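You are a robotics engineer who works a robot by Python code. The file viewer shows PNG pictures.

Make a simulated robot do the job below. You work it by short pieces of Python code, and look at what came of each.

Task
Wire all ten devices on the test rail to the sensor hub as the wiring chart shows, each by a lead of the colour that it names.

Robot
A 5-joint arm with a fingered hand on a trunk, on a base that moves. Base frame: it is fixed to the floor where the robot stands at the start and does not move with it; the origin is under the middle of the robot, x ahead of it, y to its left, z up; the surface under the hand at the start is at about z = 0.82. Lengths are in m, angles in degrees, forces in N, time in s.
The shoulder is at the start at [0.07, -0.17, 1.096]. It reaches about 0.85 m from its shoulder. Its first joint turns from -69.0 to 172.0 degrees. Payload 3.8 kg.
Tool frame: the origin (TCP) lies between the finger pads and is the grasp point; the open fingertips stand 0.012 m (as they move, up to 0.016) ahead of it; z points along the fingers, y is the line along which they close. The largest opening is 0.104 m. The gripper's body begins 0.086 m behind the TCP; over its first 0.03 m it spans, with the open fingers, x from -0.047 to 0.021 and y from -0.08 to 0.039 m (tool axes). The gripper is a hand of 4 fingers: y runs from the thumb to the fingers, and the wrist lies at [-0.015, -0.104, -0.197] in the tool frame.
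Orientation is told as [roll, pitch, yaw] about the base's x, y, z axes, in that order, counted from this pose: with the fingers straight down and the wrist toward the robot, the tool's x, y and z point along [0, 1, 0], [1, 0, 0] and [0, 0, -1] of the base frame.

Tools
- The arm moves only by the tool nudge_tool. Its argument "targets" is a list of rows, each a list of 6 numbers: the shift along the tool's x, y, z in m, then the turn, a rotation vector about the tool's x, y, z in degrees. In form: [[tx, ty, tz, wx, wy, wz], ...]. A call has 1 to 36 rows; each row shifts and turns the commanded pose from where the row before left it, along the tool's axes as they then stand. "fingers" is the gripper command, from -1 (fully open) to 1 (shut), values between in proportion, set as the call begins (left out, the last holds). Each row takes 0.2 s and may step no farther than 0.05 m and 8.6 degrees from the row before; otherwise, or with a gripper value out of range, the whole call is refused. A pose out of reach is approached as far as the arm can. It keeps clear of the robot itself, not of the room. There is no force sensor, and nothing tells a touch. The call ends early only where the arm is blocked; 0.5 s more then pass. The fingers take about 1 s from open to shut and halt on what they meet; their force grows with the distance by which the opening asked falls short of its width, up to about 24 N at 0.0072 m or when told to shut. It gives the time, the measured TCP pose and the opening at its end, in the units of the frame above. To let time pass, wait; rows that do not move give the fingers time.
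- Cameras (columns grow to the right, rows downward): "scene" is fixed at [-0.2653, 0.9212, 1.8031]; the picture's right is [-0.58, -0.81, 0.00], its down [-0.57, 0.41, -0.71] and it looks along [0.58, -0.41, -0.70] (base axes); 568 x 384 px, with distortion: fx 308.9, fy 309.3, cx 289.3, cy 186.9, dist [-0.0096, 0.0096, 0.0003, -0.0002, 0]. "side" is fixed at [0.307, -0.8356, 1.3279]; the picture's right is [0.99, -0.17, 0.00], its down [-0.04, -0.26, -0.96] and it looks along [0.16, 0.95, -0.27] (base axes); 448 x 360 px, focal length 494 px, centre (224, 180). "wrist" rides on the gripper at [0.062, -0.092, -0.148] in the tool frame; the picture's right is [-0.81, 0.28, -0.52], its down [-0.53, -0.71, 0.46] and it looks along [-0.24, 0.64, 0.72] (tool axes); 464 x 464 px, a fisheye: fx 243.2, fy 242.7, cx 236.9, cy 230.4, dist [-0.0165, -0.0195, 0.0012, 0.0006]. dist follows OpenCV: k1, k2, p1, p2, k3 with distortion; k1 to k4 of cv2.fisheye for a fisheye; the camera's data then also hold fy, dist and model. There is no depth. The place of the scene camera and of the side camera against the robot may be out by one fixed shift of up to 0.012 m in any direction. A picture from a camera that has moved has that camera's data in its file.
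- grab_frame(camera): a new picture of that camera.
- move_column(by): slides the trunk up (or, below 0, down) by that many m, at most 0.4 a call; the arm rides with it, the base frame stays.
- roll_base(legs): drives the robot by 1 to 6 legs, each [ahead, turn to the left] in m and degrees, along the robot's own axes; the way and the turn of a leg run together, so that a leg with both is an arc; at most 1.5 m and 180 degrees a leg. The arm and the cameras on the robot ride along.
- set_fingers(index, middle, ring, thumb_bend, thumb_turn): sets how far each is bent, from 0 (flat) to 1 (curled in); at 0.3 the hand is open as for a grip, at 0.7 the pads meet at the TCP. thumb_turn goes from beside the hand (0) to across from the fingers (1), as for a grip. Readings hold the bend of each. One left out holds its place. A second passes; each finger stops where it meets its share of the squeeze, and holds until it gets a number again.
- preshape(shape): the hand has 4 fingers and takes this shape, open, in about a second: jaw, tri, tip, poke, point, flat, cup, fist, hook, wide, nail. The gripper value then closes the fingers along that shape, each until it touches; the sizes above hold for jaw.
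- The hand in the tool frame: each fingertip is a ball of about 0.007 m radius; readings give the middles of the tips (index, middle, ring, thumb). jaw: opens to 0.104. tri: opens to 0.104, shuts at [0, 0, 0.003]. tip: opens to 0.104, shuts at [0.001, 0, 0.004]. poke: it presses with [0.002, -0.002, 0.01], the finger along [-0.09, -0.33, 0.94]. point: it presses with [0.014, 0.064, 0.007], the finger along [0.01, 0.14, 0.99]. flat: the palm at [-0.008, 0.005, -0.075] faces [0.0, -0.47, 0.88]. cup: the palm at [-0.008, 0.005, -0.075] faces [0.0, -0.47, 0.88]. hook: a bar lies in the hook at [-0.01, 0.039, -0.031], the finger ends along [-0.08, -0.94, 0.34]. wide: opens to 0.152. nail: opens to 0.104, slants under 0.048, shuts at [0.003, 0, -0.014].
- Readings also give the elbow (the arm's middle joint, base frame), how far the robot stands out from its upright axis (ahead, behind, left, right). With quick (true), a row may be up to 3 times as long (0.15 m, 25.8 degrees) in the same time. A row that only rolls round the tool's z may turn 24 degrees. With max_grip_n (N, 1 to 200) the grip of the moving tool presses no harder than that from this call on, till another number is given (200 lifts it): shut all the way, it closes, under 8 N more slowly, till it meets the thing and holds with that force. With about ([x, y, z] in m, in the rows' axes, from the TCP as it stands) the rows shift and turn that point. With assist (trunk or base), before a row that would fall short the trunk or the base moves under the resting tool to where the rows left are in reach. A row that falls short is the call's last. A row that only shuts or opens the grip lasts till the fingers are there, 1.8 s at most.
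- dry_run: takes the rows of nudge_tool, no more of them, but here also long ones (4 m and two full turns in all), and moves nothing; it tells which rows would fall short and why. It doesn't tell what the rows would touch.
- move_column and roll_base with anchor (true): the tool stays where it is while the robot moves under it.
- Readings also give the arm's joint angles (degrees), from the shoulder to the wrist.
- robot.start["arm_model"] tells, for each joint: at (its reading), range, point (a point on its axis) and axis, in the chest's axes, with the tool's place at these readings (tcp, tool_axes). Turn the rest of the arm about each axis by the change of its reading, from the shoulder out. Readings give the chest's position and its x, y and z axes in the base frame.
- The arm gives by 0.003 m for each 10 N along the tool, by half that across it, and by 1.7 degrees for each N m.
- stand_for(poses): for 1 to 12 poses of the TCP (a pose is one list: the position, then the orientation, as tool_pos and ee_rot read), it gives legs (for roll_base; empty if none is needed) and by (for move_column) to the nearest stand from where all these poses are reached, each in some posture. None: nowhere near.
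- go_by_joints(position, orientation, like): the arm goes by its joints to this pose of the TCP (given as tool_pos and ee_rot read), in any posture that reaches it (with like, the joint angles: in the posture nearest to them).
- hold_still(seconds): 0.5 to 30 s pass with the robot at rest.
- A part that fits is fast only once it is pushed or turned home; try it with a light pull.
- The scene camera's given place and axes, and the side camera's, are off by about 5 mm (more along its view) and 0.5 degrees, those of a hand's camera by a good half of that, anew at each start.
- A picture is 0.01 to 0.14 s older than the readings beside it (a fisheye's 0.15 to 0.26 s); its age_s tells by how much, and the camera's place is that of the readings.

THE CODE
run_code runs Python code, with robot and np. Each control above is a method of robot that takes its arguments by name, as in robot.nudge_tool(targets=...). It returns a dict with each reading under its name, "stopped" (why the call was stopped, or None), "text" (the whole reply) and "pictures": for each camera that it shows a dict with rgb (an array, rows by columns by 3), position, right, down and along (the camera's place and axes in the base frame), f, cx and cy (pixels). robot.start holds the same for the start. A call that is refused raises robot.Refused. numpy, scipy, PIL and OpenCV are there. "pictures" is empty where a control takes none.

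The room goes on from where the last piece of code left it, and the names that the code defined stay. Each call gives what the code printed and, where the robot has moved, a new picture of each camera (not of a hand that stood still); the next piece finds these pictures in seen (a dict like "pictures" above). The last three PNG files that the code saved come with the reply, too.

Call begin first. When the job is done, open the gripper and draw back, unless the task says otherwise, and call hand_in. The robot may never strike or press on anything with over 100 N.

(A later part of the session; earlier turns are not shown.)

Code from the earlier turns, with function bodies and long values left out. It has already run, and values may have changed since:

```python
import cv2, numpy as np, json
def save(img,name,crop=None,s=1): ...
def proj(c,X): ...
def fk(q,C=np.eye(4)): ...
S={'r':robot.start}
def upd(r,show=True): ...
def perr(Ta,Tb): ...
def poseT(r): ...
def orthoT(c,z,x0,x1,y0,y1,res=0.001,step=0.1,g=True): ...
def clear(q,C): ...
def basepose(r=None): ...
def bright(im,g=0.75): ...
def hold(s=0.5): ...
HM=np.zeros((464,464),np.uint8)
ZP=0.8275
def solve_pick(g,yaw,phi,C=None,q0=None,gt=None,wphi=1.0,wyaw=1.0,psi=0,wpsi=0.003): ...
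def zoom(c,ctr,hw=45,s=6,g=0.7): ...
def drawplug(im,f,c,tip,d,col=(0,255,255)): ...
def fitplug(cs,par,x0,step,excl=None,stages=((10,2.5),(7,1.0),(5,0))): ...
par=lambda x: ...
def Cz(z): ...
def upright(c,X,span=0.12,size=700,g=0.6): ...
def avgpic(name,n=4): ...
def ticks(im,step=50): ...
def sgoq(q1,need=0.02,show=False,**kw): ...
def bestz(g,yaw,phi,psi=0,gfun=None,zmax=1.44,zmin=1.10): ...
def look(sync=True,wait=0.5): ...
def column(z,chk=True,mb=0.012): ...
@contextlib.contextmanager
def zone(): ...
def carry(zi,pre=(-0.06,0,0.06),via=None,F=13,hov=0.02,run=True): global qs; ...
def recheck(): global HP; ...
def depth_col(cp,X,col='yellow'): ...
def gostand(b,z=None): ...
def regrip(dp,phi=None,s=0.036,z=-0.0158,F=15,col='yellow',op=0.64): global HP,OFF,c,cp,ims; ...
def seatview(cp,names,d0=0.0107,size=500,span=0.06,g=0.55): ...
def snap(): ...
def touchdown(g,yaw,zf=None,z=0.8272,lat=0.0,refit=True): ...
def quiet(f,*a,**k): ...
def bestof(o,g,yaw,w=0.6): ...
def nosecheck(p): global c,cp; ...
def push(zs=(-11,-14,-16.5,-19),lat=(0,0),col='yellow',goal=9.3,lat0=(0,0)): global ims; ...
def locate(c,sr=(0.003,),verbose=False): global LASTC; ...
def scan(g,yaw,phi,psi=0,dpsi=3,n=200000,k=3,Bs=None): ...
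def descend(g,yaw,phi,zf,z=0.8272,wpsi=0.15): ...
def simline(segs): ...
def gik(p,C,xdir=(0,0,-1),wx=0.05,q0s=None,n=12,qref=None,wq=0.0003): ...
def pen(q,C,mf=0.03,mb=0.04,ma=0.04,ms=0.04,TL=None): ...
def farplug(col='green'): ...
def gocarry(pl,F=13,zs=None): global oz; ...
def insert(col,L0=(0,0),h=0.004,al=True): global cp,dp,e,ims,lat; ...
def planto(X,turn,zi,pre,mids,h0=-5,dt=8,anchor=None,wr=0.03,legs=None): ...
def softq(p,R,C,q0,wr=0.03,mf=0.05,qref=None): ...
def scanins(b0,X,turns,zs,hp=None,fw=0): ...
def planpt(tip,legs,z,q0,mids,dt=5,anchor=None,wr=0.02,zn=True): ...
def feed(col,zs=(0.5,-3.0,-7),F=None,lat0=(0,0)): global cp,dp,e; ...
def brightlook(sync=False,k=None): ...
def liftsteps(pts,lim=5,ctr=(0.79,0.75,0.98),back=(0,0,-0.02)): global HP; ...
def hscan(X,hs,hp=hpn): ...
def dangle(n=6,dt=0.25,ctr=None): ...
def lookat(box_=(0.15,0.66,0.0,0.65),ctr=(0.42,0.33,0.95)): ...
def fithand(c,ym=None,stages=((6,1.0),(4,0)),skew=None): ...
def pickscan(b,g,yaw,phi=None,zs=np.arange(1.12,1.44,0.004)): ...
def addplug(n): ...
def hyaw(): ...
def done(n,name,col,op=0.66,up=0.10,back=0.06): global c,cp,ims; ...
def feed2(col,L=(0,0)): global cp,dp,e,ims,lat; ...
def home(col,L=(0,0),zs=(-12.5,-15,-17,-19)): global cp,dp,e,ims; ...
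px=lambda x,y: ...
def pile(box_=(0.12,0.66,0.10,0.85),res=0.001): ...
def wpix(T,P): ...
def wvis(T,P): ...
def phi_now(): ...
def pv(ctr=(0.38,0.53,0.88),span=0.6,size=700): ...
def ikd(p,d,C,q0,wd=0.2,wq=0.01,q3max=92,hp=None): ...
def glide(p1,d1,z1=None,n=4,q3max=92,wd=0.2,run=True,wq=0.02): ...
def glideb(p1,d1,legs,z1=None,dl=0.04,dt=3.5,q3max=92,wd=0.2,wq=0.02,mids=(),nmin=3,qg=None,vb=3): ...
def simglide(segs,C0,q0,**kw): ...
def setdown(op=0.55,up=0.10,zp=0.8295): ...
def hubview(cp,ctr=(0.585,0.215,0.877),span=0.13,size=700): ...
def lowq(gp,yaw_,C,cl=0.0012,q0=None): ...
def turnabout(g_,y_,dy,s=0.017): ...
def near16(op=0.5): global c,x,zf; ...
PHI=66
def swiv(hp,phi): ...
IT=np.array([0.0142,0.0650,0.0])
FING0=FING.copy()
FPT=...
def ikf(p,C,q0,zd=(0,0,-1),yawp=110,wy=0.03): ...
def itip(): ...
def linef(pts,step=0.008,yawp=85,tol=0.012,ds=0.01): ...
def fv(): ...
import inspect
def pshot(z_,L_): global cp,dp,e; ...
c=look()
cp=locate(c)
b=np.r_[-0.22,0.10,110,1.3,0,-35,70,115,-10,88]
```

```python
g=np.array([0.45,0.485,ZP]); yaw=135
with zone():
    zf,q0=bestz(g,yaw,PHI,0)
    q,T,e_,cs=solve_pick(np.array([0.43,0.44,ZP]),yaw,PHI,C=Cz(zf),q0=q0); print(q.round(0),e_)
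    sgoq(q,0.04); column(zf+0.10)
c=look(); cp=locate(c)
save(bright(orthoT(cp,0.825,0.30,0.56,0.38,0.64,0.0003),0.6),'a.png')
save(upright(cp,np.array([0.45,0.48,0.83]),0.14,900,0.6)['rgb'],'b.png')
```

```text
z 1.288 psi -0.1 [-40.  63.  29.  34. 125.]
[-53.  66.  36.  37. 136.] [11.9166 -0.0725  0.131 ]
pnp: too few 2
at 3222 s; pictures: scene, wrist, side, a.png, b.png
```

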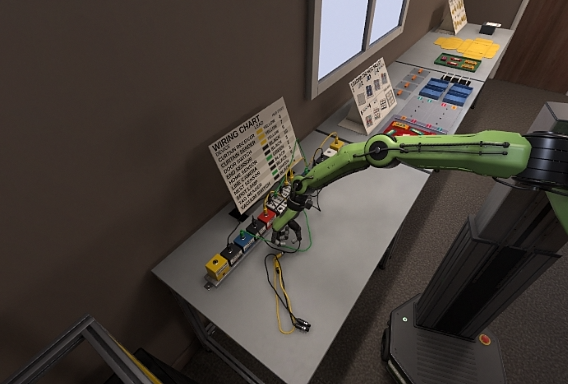

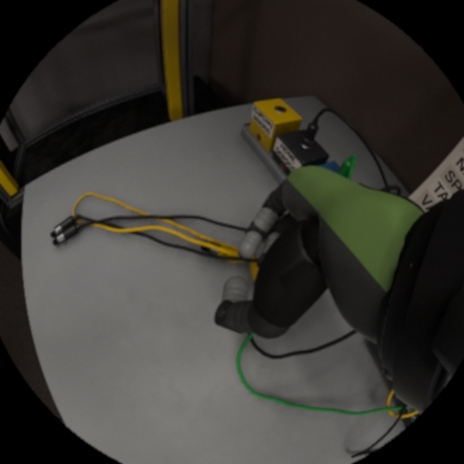

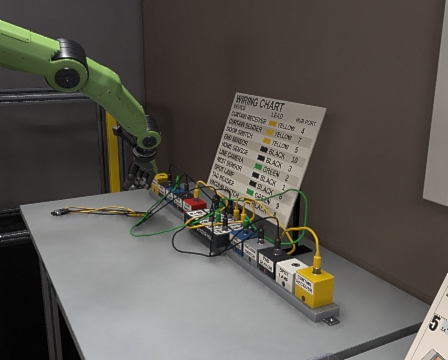

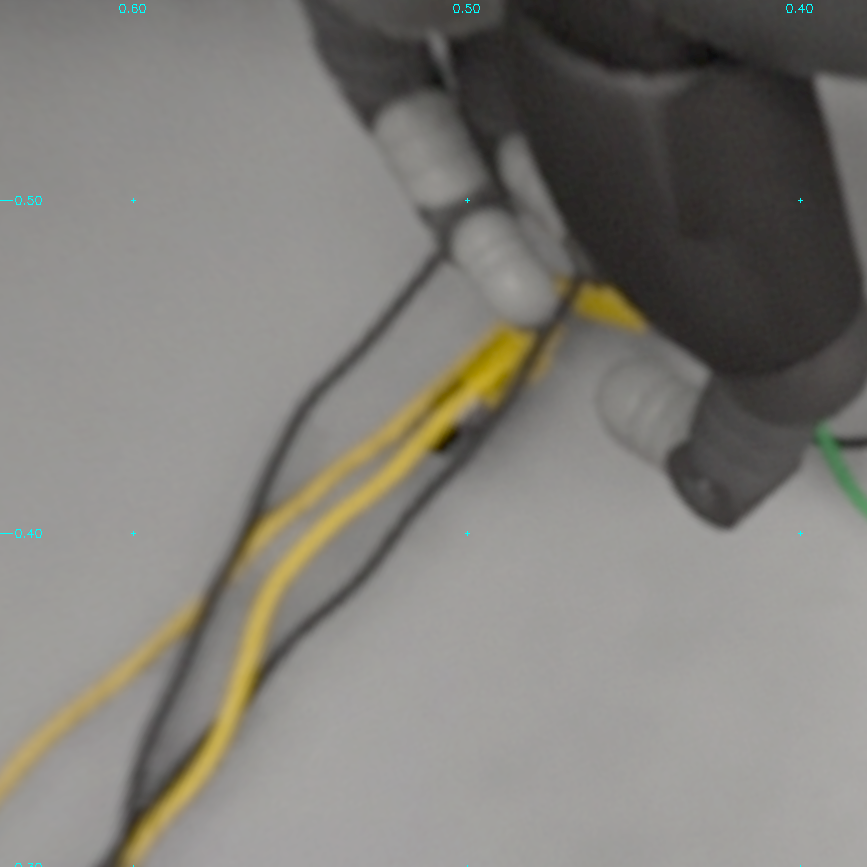

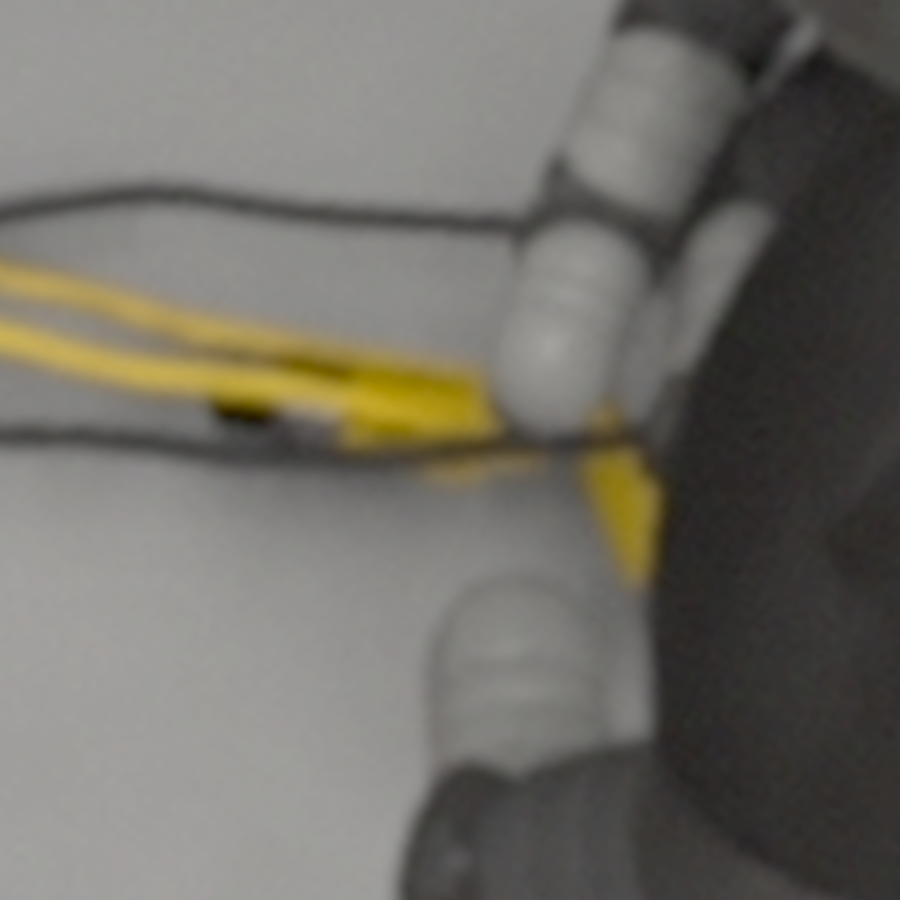

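```python
column(zf+0.13)
with zone():
    q,T,e_,cs=solve_pick(np.array([0.46,0.385,ZP]),yaw-10,PHI,C=Cz(zf),q0=S['q']); print(q.round(0),e_); sgoq(q,0.04)
c=look(); cp=locate(c); cA=cp
imA=bright(orthoT(cp,0.825,0.34,0.54,0.40,0.60,0.00025),0.6); imA2=upright(cp,np.array([0.45,0.48,0.83]),0.14,800,0.6)['rgb']
with zone():
    q,T,e_,cs=solve_pick(np.array([0.33,0.52,ZP]),yaw,PHI,C=Cz(zf),q0=S['q']); print(q.round(0),e_); sgoq(q,0.04); column(zf+0.08)
c=look(); cp=locate(c); cB=cp
imB=bright(orthoT(cp,0.825,0.20,0.40,0.50,0.70,0.00025),0.6); imB2=upright(cp,np.array([0.29,0.61,0.83]),0.14,800,0.6)['rgb']
save(np.hstack([imA[:800,:800],imA2]),'a.png'); save(np.hstack([imB[:800,:800],imB2]),'b.png')
```

```text
[-55.  62.  30.  40. 143.] [14.6561 -0.0754  0.1532]
[-64.  80.  61.  23. 156.] [22.1662 -0.1582  0.2521]
at 3227 s; pictures: scene, wrist, side, a.png, b.png
```

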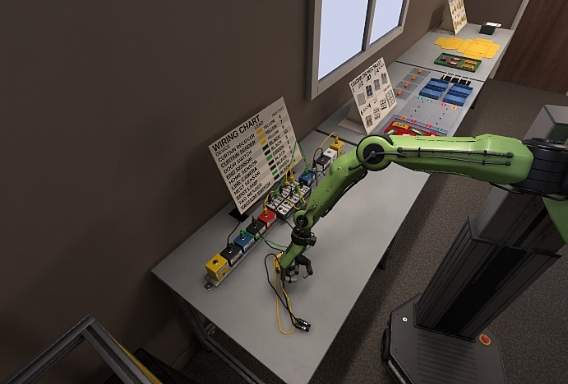

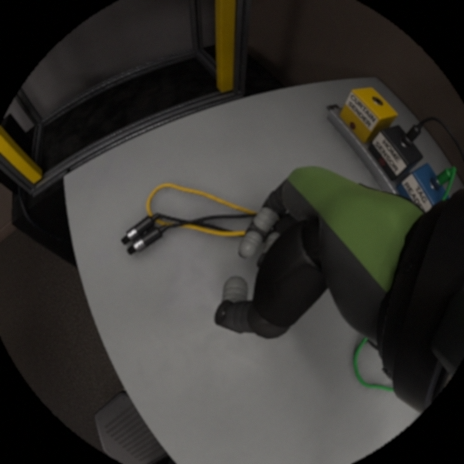

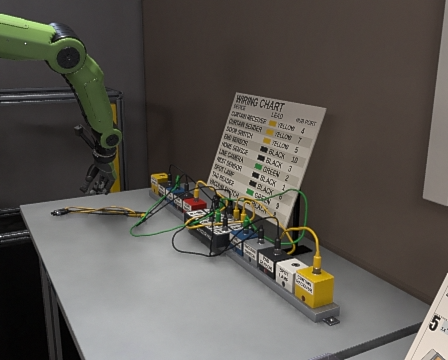

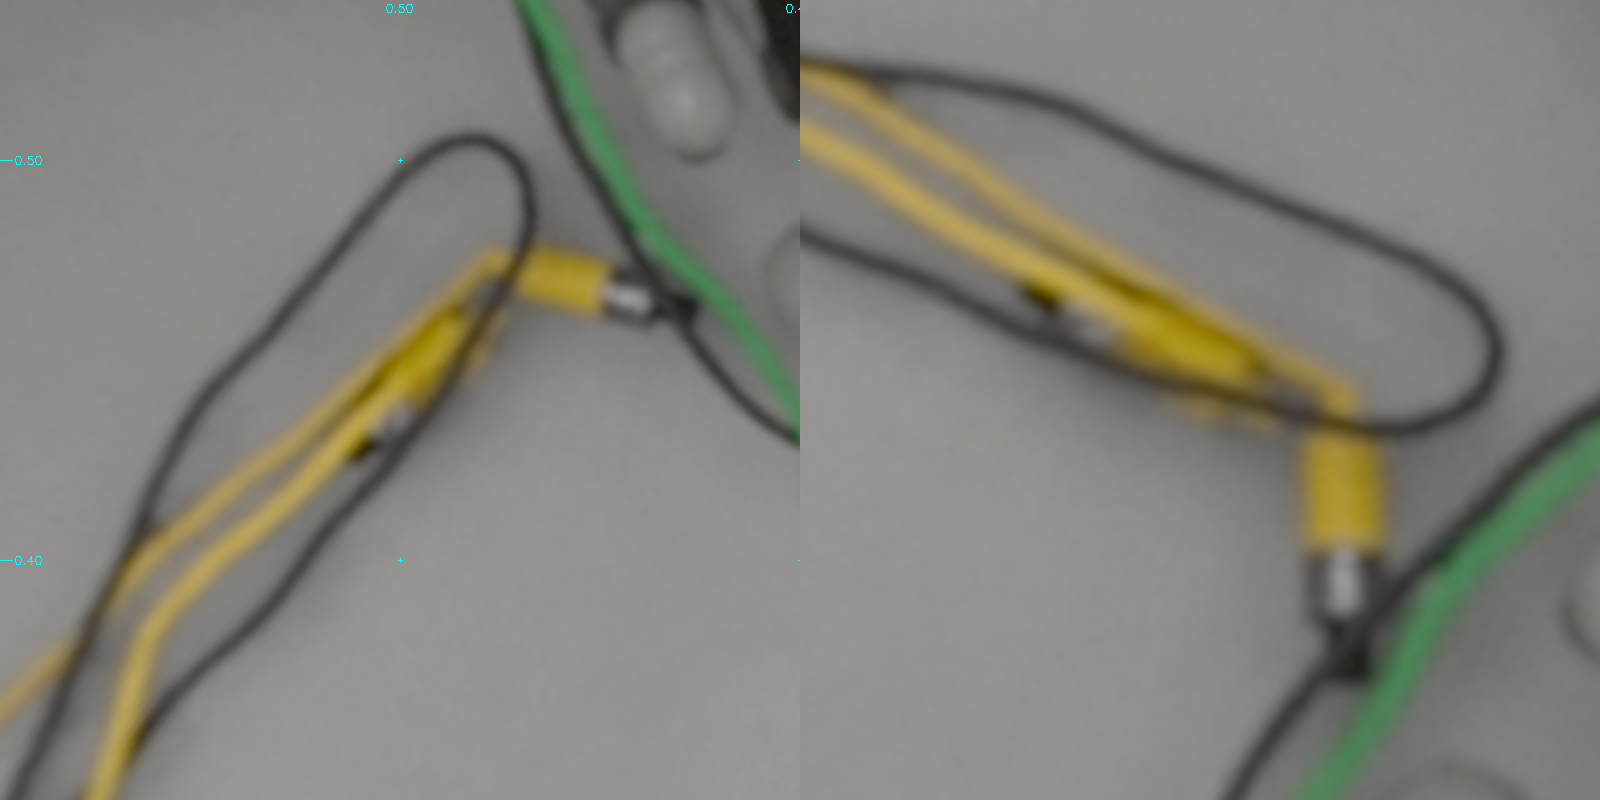

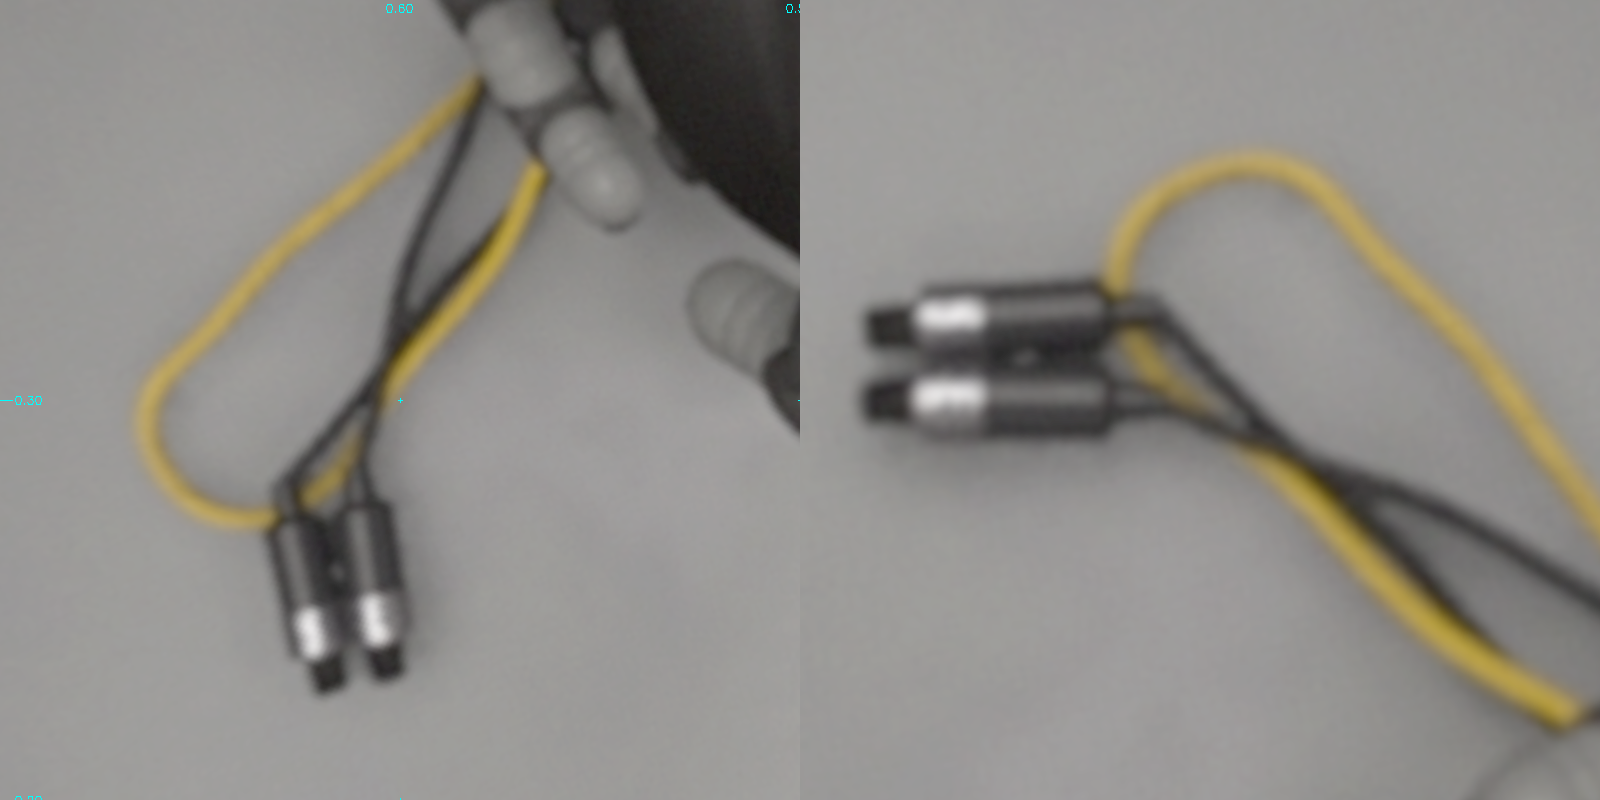

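```python
xa,ea=fitplug([cB],par,[0.265,0.609,187],[0.0004,0.0004,1.5],HM); xb,eb=fitplug([cB],par,[0.262,0.626,193],[0.0004,0.0004,1.5],HM); print(xa,ea,xb,eb)
im,f,_=zoom(cB,proj(cB,[0.255,0.615,ZP]),40,9,0.6); drawplug(im,f,cB,*par(xa)); drawplug(im,f,cB,*par(xb)); save(im,'a.png')
```

```text
[  0.2639   0.6113 197.9512] 11.249797411400397 [  0.2628   0.6172 182.3822] 16.44237827647177
at 3227 s; pictures: a.png
```

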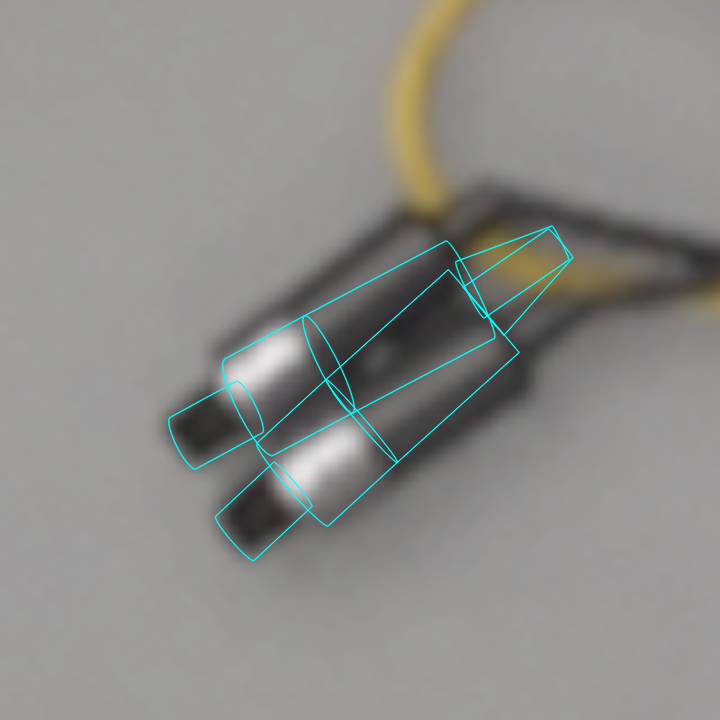

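```python
print(IT)
FING=FPT
pg=np.array([0.255,0.6155,0.8285])
for z_ in (1.30,1.36,1.42,1.46):
  for yp in (120,150,180):
    q,cs=ikf(pg,Cz(z_),np.array([-45,70,60,20,120.]),yawp=yp); T=fk(q,Cz(z_)); cl=clear(q,Cz(z_))
    print(z_,yp,q.round(0),'cs %.2f'%cs,'z',T[:3,2].round(2),'x',T[:3,0].round(2),'f %.4f b %.3f a %.3f'%(cl['f'][0],cl['b'][0],cl['a'][0]))
FING=FING0
```

```text
[0.0142 0.065  0.    ]
1.3 120 [-53.  78.  63.  28.  78.] cs 2.47 z [-0. -0. -1.] x [-0.94 -0.35  0.  ] f 0.0013 b 0.079 a 0.158
1.3 150 [-53.  78.  63.  28.  78.] cs 1.09 z [-0. -0. -1.] x [-0.94 -0.35  0.  ] f 0.0013 b 0.079 a 0.158
1.3 180 [-53.  78.  63.  28.  78.] cs 0.20 z [-0. -0. -1.] x [-0.93 -0.36  0.  ] f 0.0013 b 0.079 a 0.158
1.36 120 [-45.  64.  81. -16.  92.] cs 1.71 z [ 0.01  0.04 -1.  ] x [-0.96  0.29  0.  ] f 0.0014 b 0.077 a 0.150
1.36 150 [-45.  65.  80. -14.  91.] cs 0.97 z [ 0.01  0.04 -1.  ] x [-0.97  0.26  0.  ] f 0.0014 b 0.077 a 0.150
1.36 180 [-45.  65.  79. -12.  90.] cs 0.95 z [ 0.01  0.04 -1.  ] x [-0.97  0.23  0.  ] f 0.0014 b 0.078 a 0.150
1.42 120 [ -7.  37.  71. -70. 100.] cs 0.28 z [ 0.01  0.   -1.  ] x [-0.22  0.98  0.  ] f 0.0013 b 0.079 a 0.159
1.42 150 [-13.  40.  75. -62.  96.] cs 0.97 z [ 0.03  0.01 -1.  ] x [-0.4   0.92 -0.  ] f 0.0013 b 0.078 a 0.155
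1.42 180 [-20.  43.  77. -51.  91.] cs 2.04 z [ 0.03  0.03 -1.  ] x [-0.6  0.8 -0. ] f 0.0013 b 0.077 a 0.150
1.46 120 [-13.  38.  66. -47.  87.] cs 0.04 z [-0. -0. -1.] x [-0.56  0.83  0.  ] f 0.0013 b 0.080 a 0.158
1.46 150 [-16.  39.  66. -41.  84.] cs 0.24 z [ 0.01  0.01 -1.  ] x [-0.65  0.76 -0.  ] f 0.0013 b 0.079 a 0.156
1.46 180 [-17.  40.  65. -37.  82.] cs 1.05 z [ 0.01  0.01 -1.  ] x [-0.71  0.71 -0.  ] f 0.0013 b 0.079 a 0.155
at 3227 s; pictures: none, as the robot has not moved
```

```python
column(1.46)
upd(robot.preshape(shape='point'),False); FING=FPT
q,cs=ikf(pg,Cz(1.355),np.array([-45,65,80,-14,91.]),yawp=165); print(q.round(0),cs)
with zone(): sgoq(q,0.04)
column(1.355+0.03,False); c=look(); cp=locate(c); print(itip(),S['r']['fingertips'][0])
im=upright(cp,np.array([0.255,0.6155,0.835]),0.12,700,0.6); I=im['rgb'].copy()
for P_,col_ in ((np.array([0.255,0.6155,0.827]),(255,0,0)),(itip(),(0,255,255))): cv2.circle(I,tuple(int(a) for a in proj(im,P_)),6,col_,2)
save(np.hstack([I,upright(avgpic('scene',4),np.array([0.255,0.6155,0.84]),0.2,700,0.7)['rgb']]),'a.png')
```

```text
[-47.  67.  80. -12.  92.] 0.4062245020681266
pnp: too few 0
[0.2556 0.6152 0.8591] [0.0139, 0.0611, 0.0]
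at 3234 s; pictures: scene, wrist, side, a.png
```

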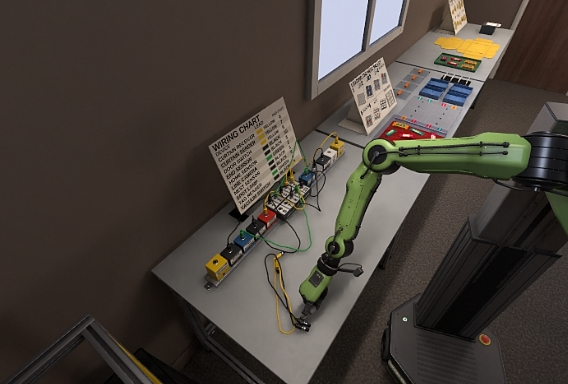

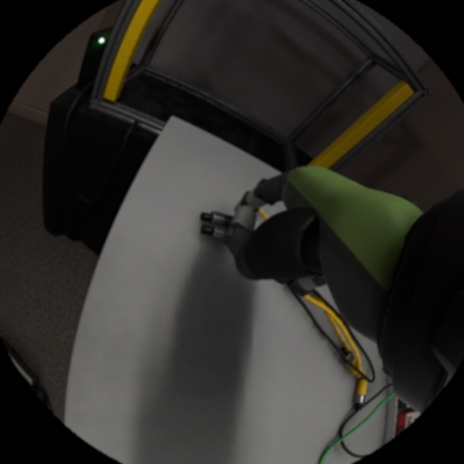

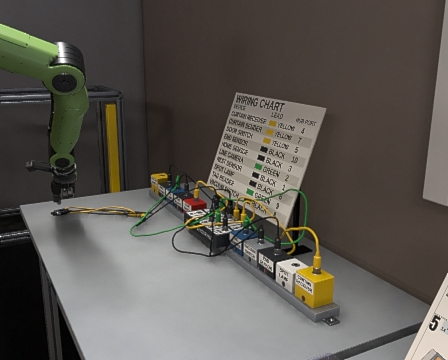

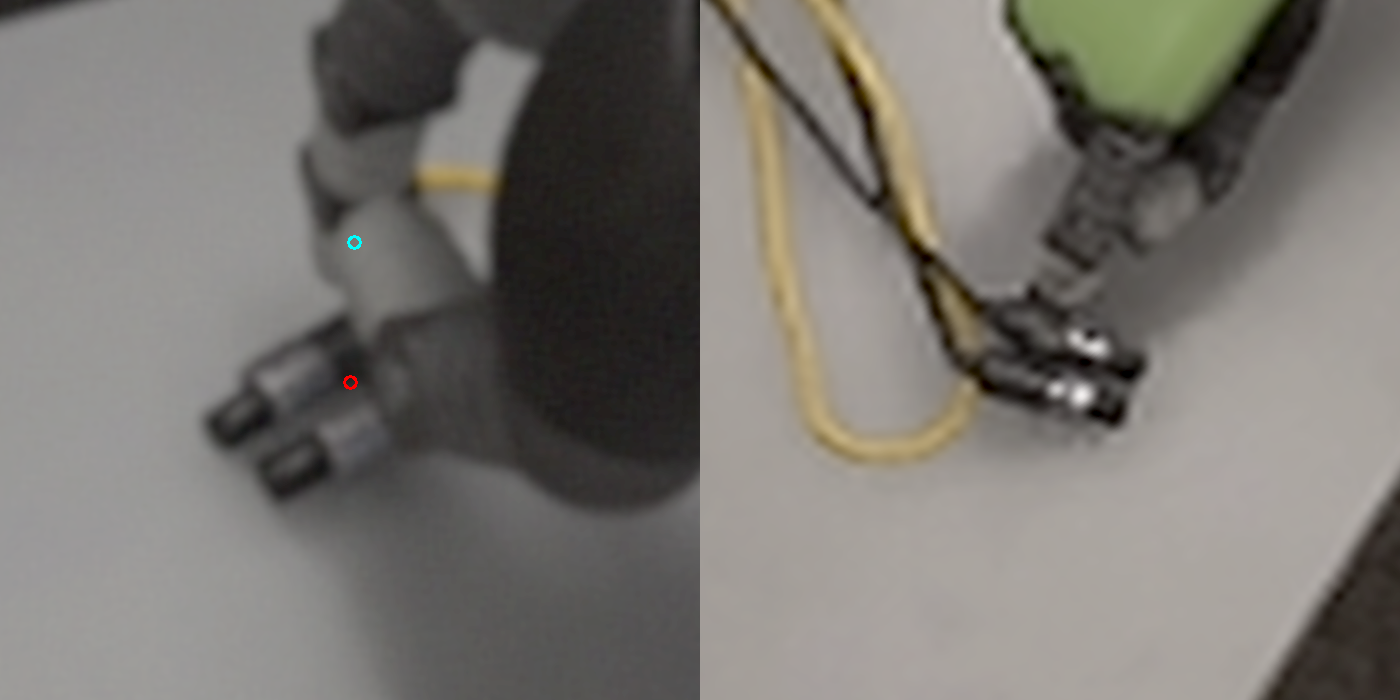

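```python
hold(0.5); IT=np.array(S['r']['fingertips'][0]); print(IT)
linef([[0.255,0.6155,0.859]],yawp=165)
zc=S['C'][2,3]
for dz in (0.015,0.021,0.025,0.029):
    d=zc-dz-S['C'][2,3]; r=robot.move_column(by=float(d)); upd(r,False); S['C']=S['C'].copy(); S['C'][2,3]+=d; S['Tc']=S['Tc'].copy(); S['Tc'][2,3]+=d
    hold(0.5); lag=perr(S['Tc'],poseT(S['r']))[:3]; print(itip(),'lag',lag.round(1),S['r']['fingertips'][0],r['stopped'])
    if np.abs(lag).max()>3.5: break
c=look(False); save(np.hstack([upright(c,np.array([0.255,0.6155,0.835]),0.12,600,0.6)['rgb'],upright(avgpic('scene',4),np.array([0.255,0.6155,0.84]),0.2,600,0.7)['rgb']]),'a.png')
```

```text
[0.0139 0.0611 0.    ]
[0.255  0.6154 0.8441] lag [1.5 0.3 0.4] [0.0139, 0.0611, 0.0] None
[0.255  0.6154 0.8381] lag [-0.5  1.1  2.3] [0.0139, 0.0627, 0.0009] None
[0.255  0.6154 0.8341] lag [-2.1  7.4  1.6] [0.0139, 0.0653, 0.0002] None
at 3240 s; pictures: scene, wrist, side, a.png
```

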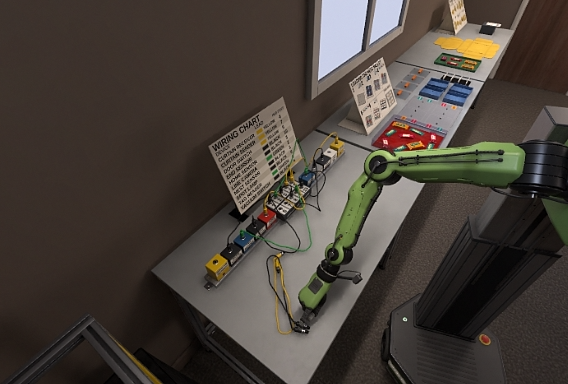

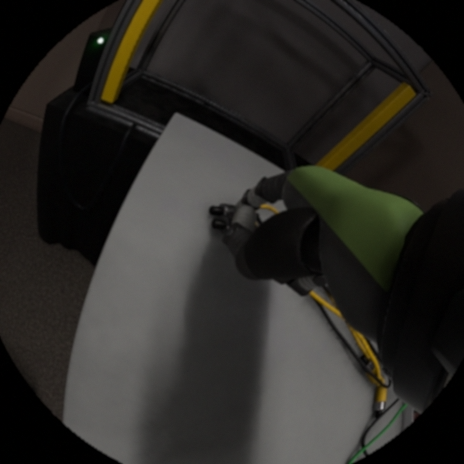

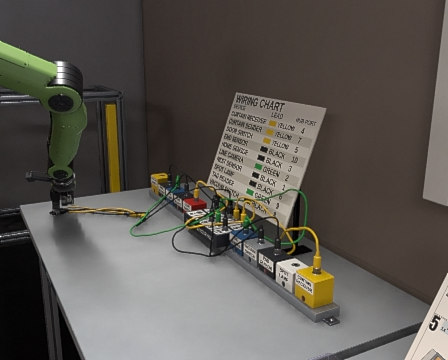

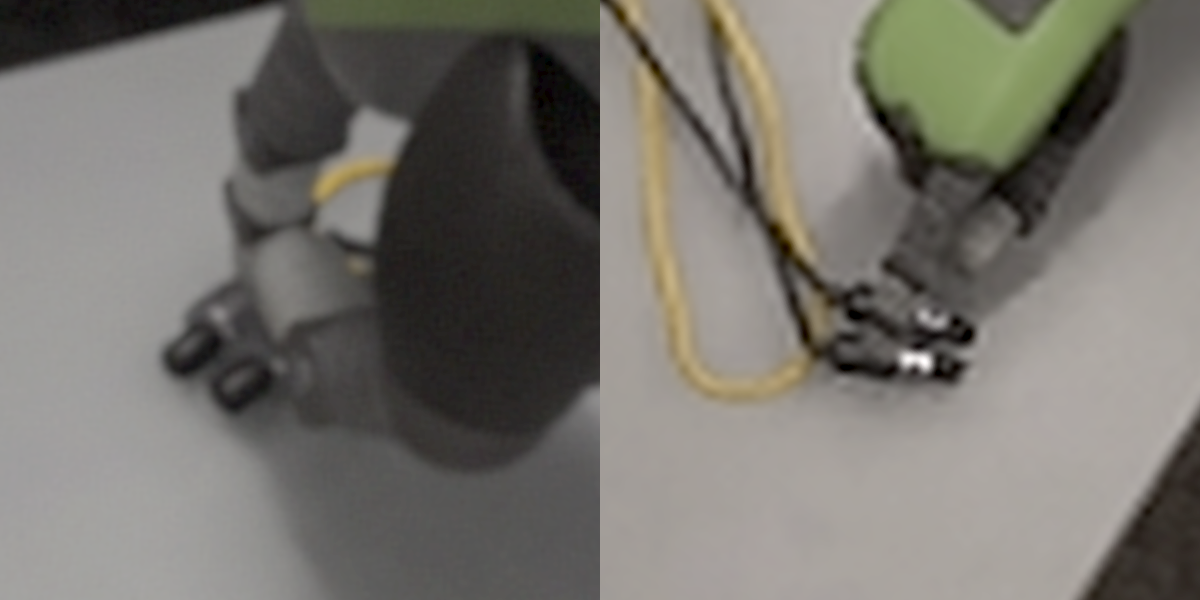

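```python
Tm=poseT(S['r']); print((Tm@np.r_[S['r']['fingertips'][0],1])[:3])
c1=c; s_=avgpic('side',4); imS=upright(s_,np.array([0.255,0.6155,0.84]),0.14,600,0.7)['rgb']
column(S['C'][2,3]+0.04,False); c=look(); 
print(itip(),(poseT(S['r'])@np.r_[S['r']['fingertips'][0],1])[:3])
save(np.hstack([imS,upright(c,np.array([0.255,0.6155,0.835]),0.12,600,0.6)['rgb'],bright(orthoT(avgpic('scene',4),0.827,0.2,0.35,0.55,0.70,0.00025),0.7)[:600,:600]]),'a.png')
```

```text
[0.2546 0.629  0.8385]
[0.2551 0.6155 0.874 ] [0.2557 0.6183 0.8748]
at 3242 s; pictures: scene, wrist, side, a.png
```

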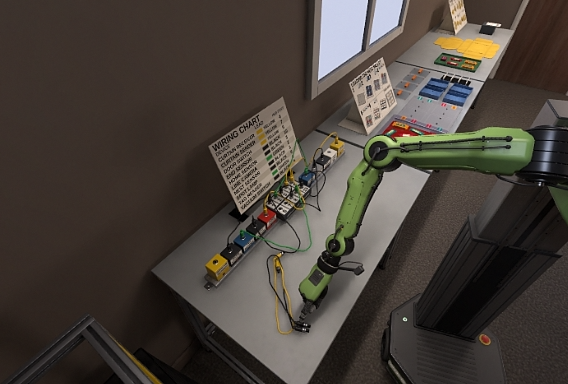

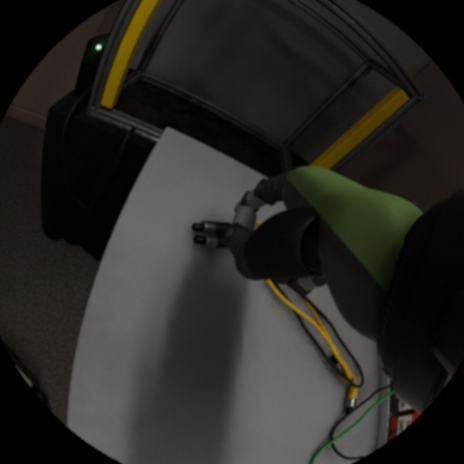

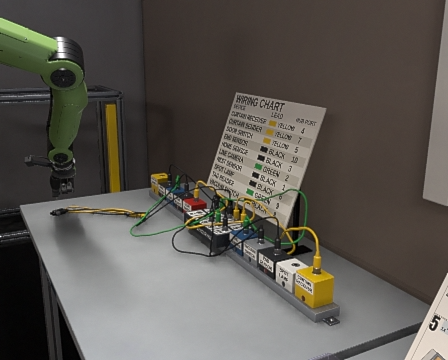

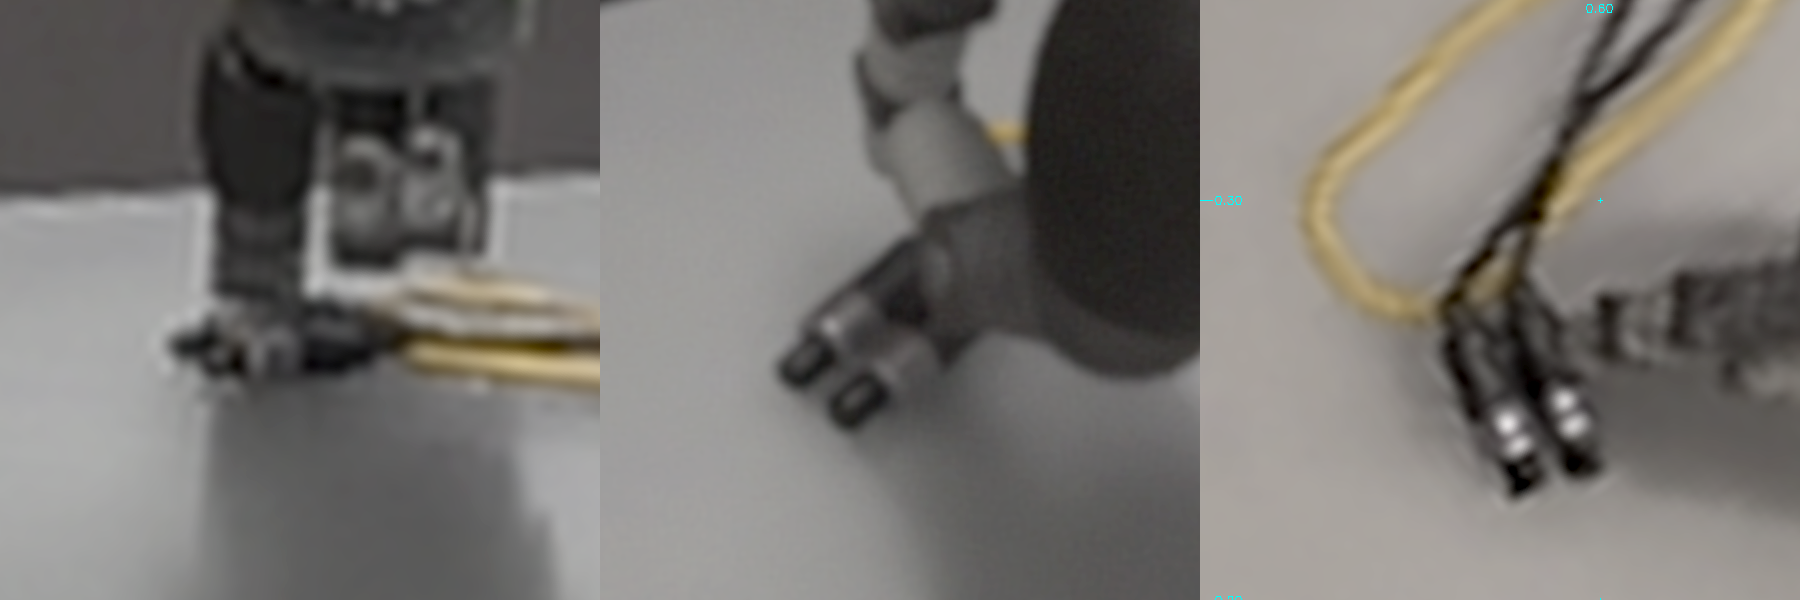

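```python
linef([[0.30,0.615,0.874]],yawp=165,step=0.015,ds=0.02); c=look(); cB=c
im=bright(orthoT(c,0.827,0.21,0.31,0.57,0.67,0.000125),0.55); print(im.shape)
save(np.hstack([ticks(im[:800,:800].copy()),upright(c,np.array([0.255,0.62,0.827]),0.09,800,0.55)['rgb']]),'a.png'); print(c['position'],S['r']['fingertips'][0])
```

```text
trunk moved 0.004049999999999887
(800, 800, 3)
[0.2066 0.4735 1.0118] [0.0139, 0.0637, -0.0003]
at 3243 s; pictures: scene, wrist, side, a.png
```

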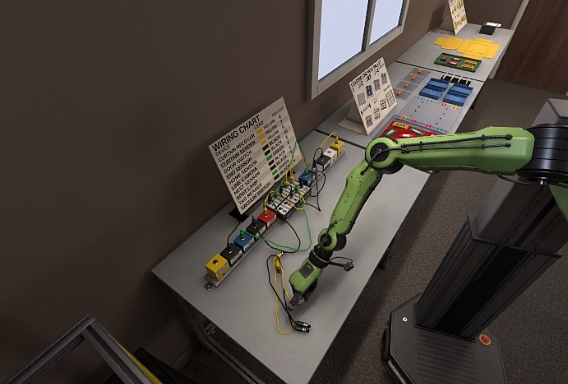

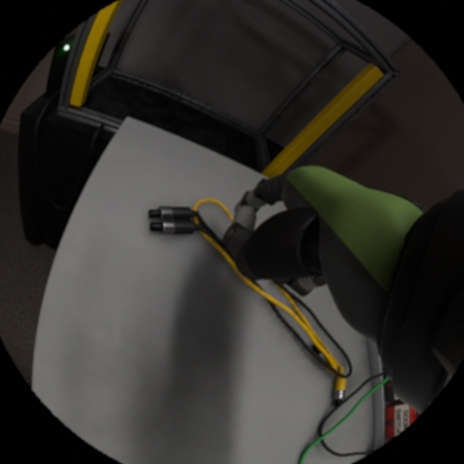

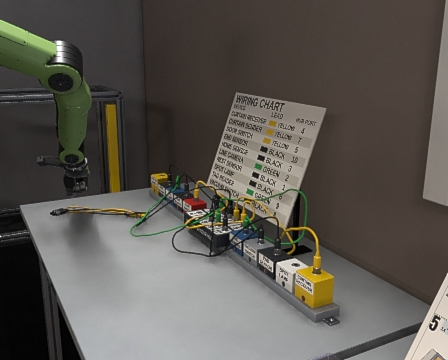

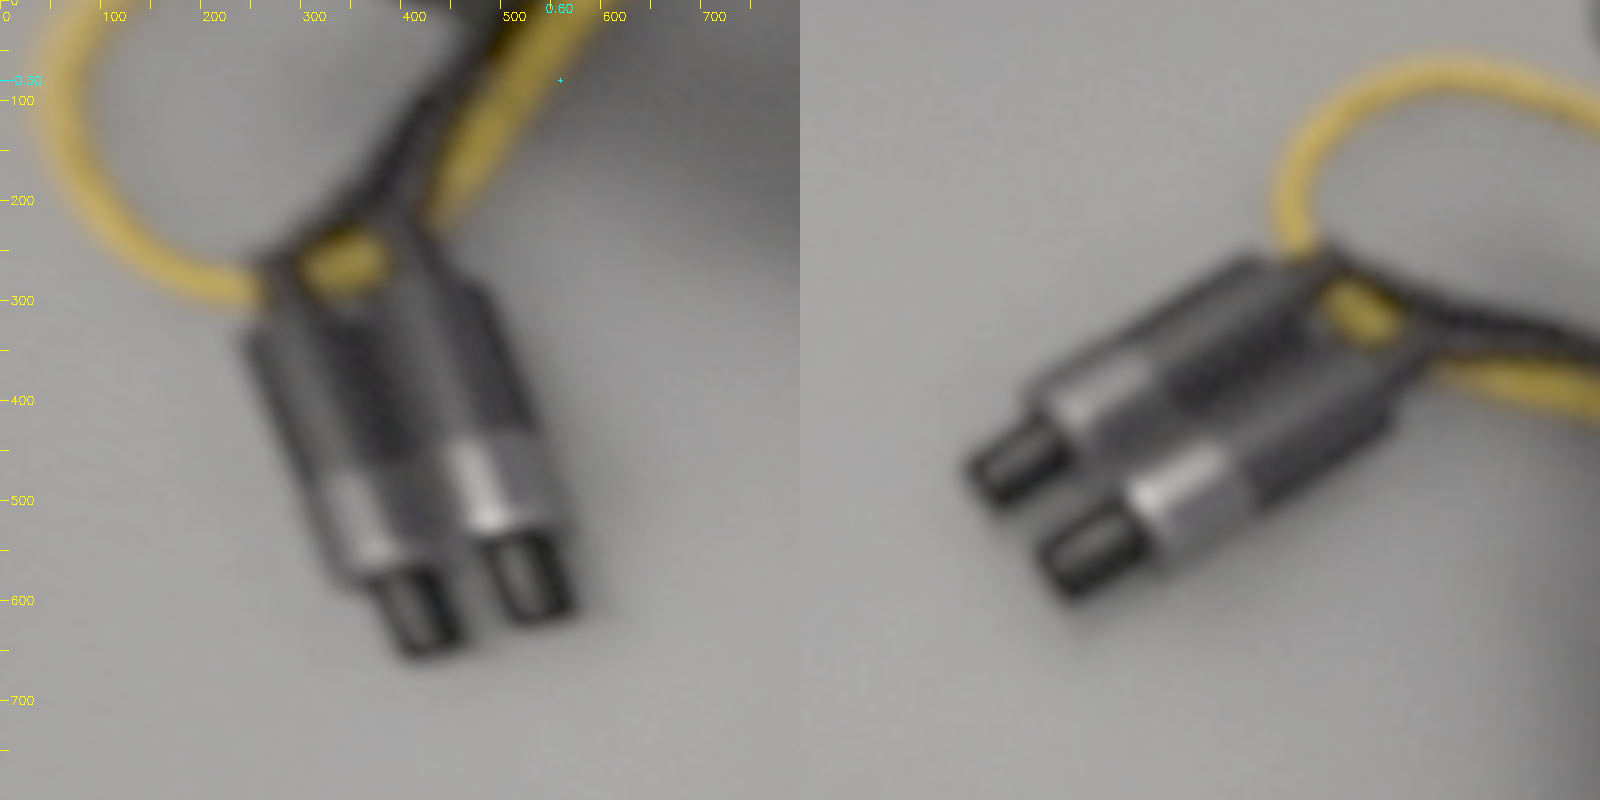

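```python
def rollstroke(P0,n,r0=-0.0045,r1=0.005,pre=0.0015,yawp=165):
    global IT
    IT=np.array(S['r']['fingertips'][0]); n=np.r_[n[:2],0]/np.linalg.norm(n[:2]); P0=np.r_[P0[:2],0.827]; t0,t1=np.arcsin(r0/0.014),np.arcsin(r1/0.014)
    pts=[P0+n*(0.014*(t-t0)+0.014*np.sin(t))+[0,0,0.014*np.cos(t)-pre] for t in np.linspace(t0,t1,8)]
    linef([pts[0]+[0,0,0.02]],yawp=yawp,step=0.012,ds=0.015); hold(0.5); linef([pts[0]+[0,0,0.005],pts[0]],yawp=yawp,step=0.003)
    hold(0.5); print('touch',(poseT(S['r'])@np.r_[S['r']['fingertips'][0],1])[:3],pts[0])
    linef(pts[1:],yawp=yawp,step=0.003); hold(0.5); print('end',(poseT(S['r'])@np.r_[S['r']['fingertips'][0],1])[:3],pts[-1])
    linef([pts[-1]+[0,0,0.012]],yawp=yawp,step=0.006)
rollstroke(np.array([0.2591,0.611]),np.array([0.342,-0.94]))
linef([[0.28,0.60,0.865],[0.30,0.61,0.874]],yawp=165,step=0.015,ds=0.02); c=look()
im=bright(orthoT(c,0.827,0.21,0.31,0.57,0.67,0.000125),0.55)
save(np.hstack([ticks(im[:800,:800].copy()),upright(c,np.array([0.255,0.62,0.827]),0.09,800,0.55)['rgb']]),'a.png')
```

```text
touch [0.2561 0.6157 0.8401] [0.2576 0.6152 0.8388]
end [0.2636 0.5988 0.839 ] [0.2641 0.5972 0.8386]
trunk moved -0.0047999999999999154
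at 3252 s; pictures: scene, wrist, side, a.png
```

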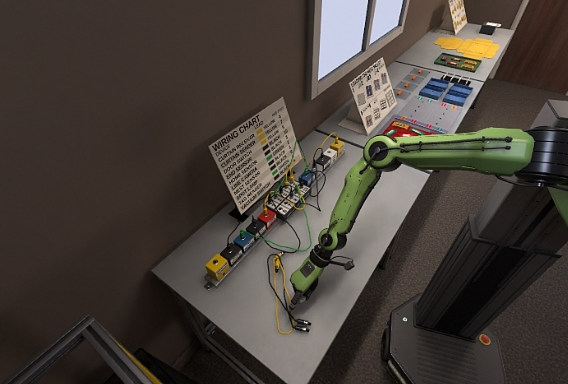

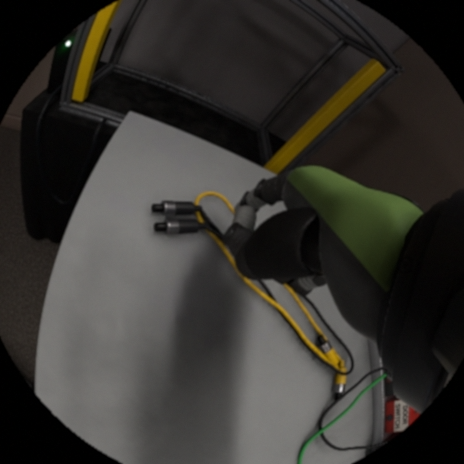

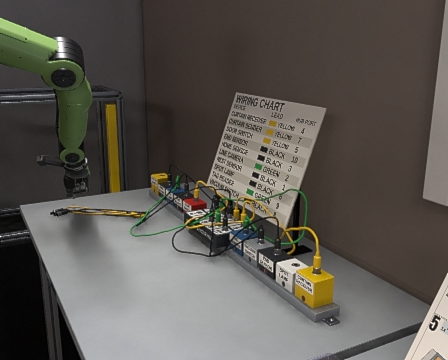

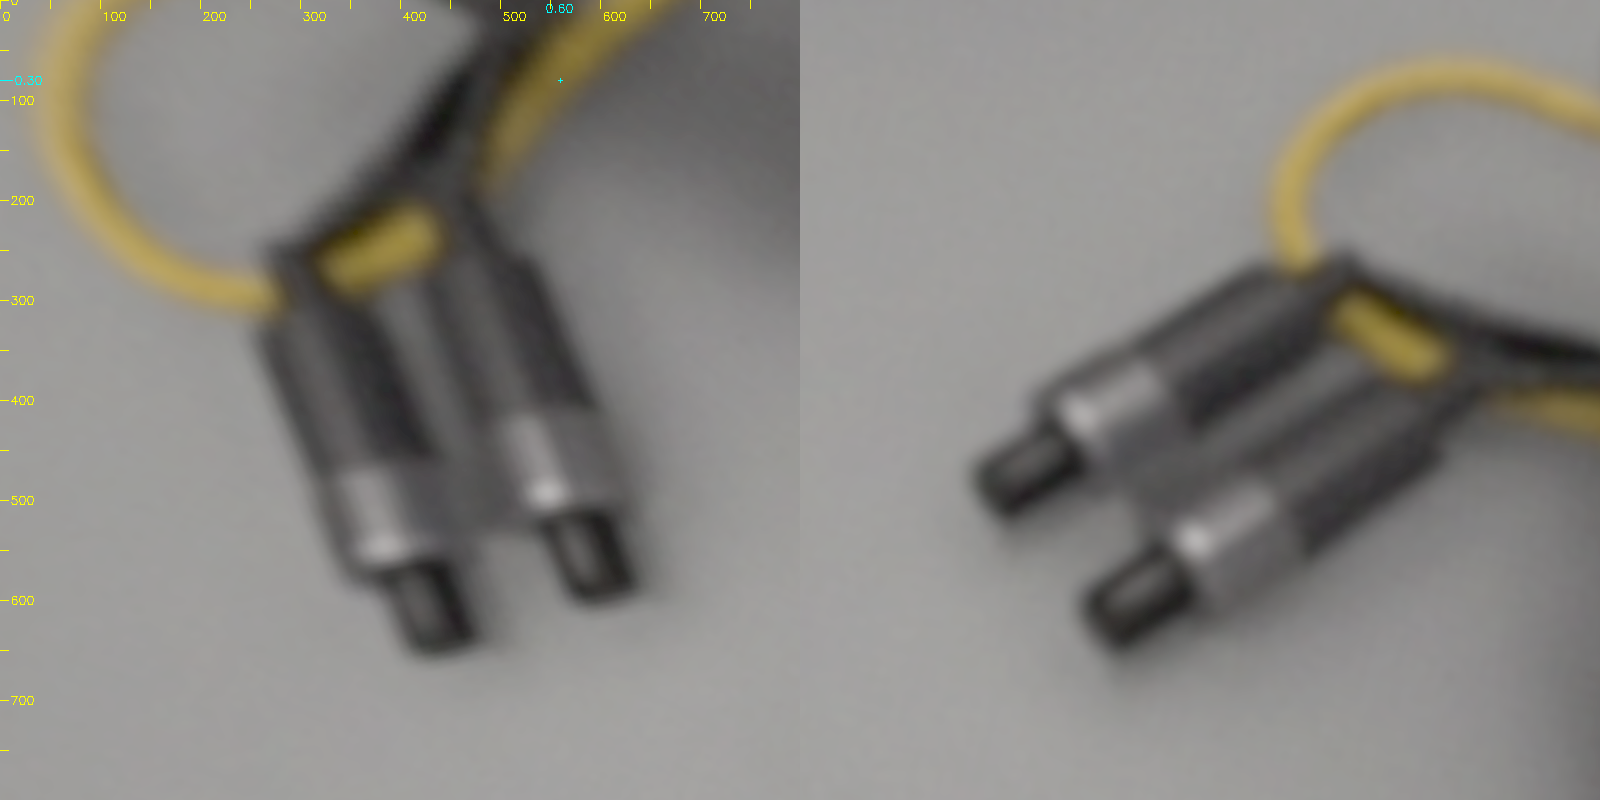

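```python
rollstroke(np.array([0.262,0.6045]),np.array([0.37,-0.93]),r0=-0.0065,r1=0.005)
linef([[0.28,0.595,0.865],[0.30,0.605,0.874]],yawp=165,step=0.015,ds=0.02); c=look()
im=bright(orthoT(c,0.827,0.21,0.31,0.57,0.67,0.000125),0.55)
save(np.hstack([ticks(im[:800,:800].copy()),upright(c,np.array([0.255,0.62,0.827]),0.09,800,0.55)['rgb']]),'a.png')
```

```text
touch [0.2612 0.6121 0.8388] [0.2596 0.6105 0.8379]
end [0.2716 0.5888 0.8397] [0.2682 0.5888 0.8386]
at 3263 s; pictures: scene, wrist, side, a.png
```

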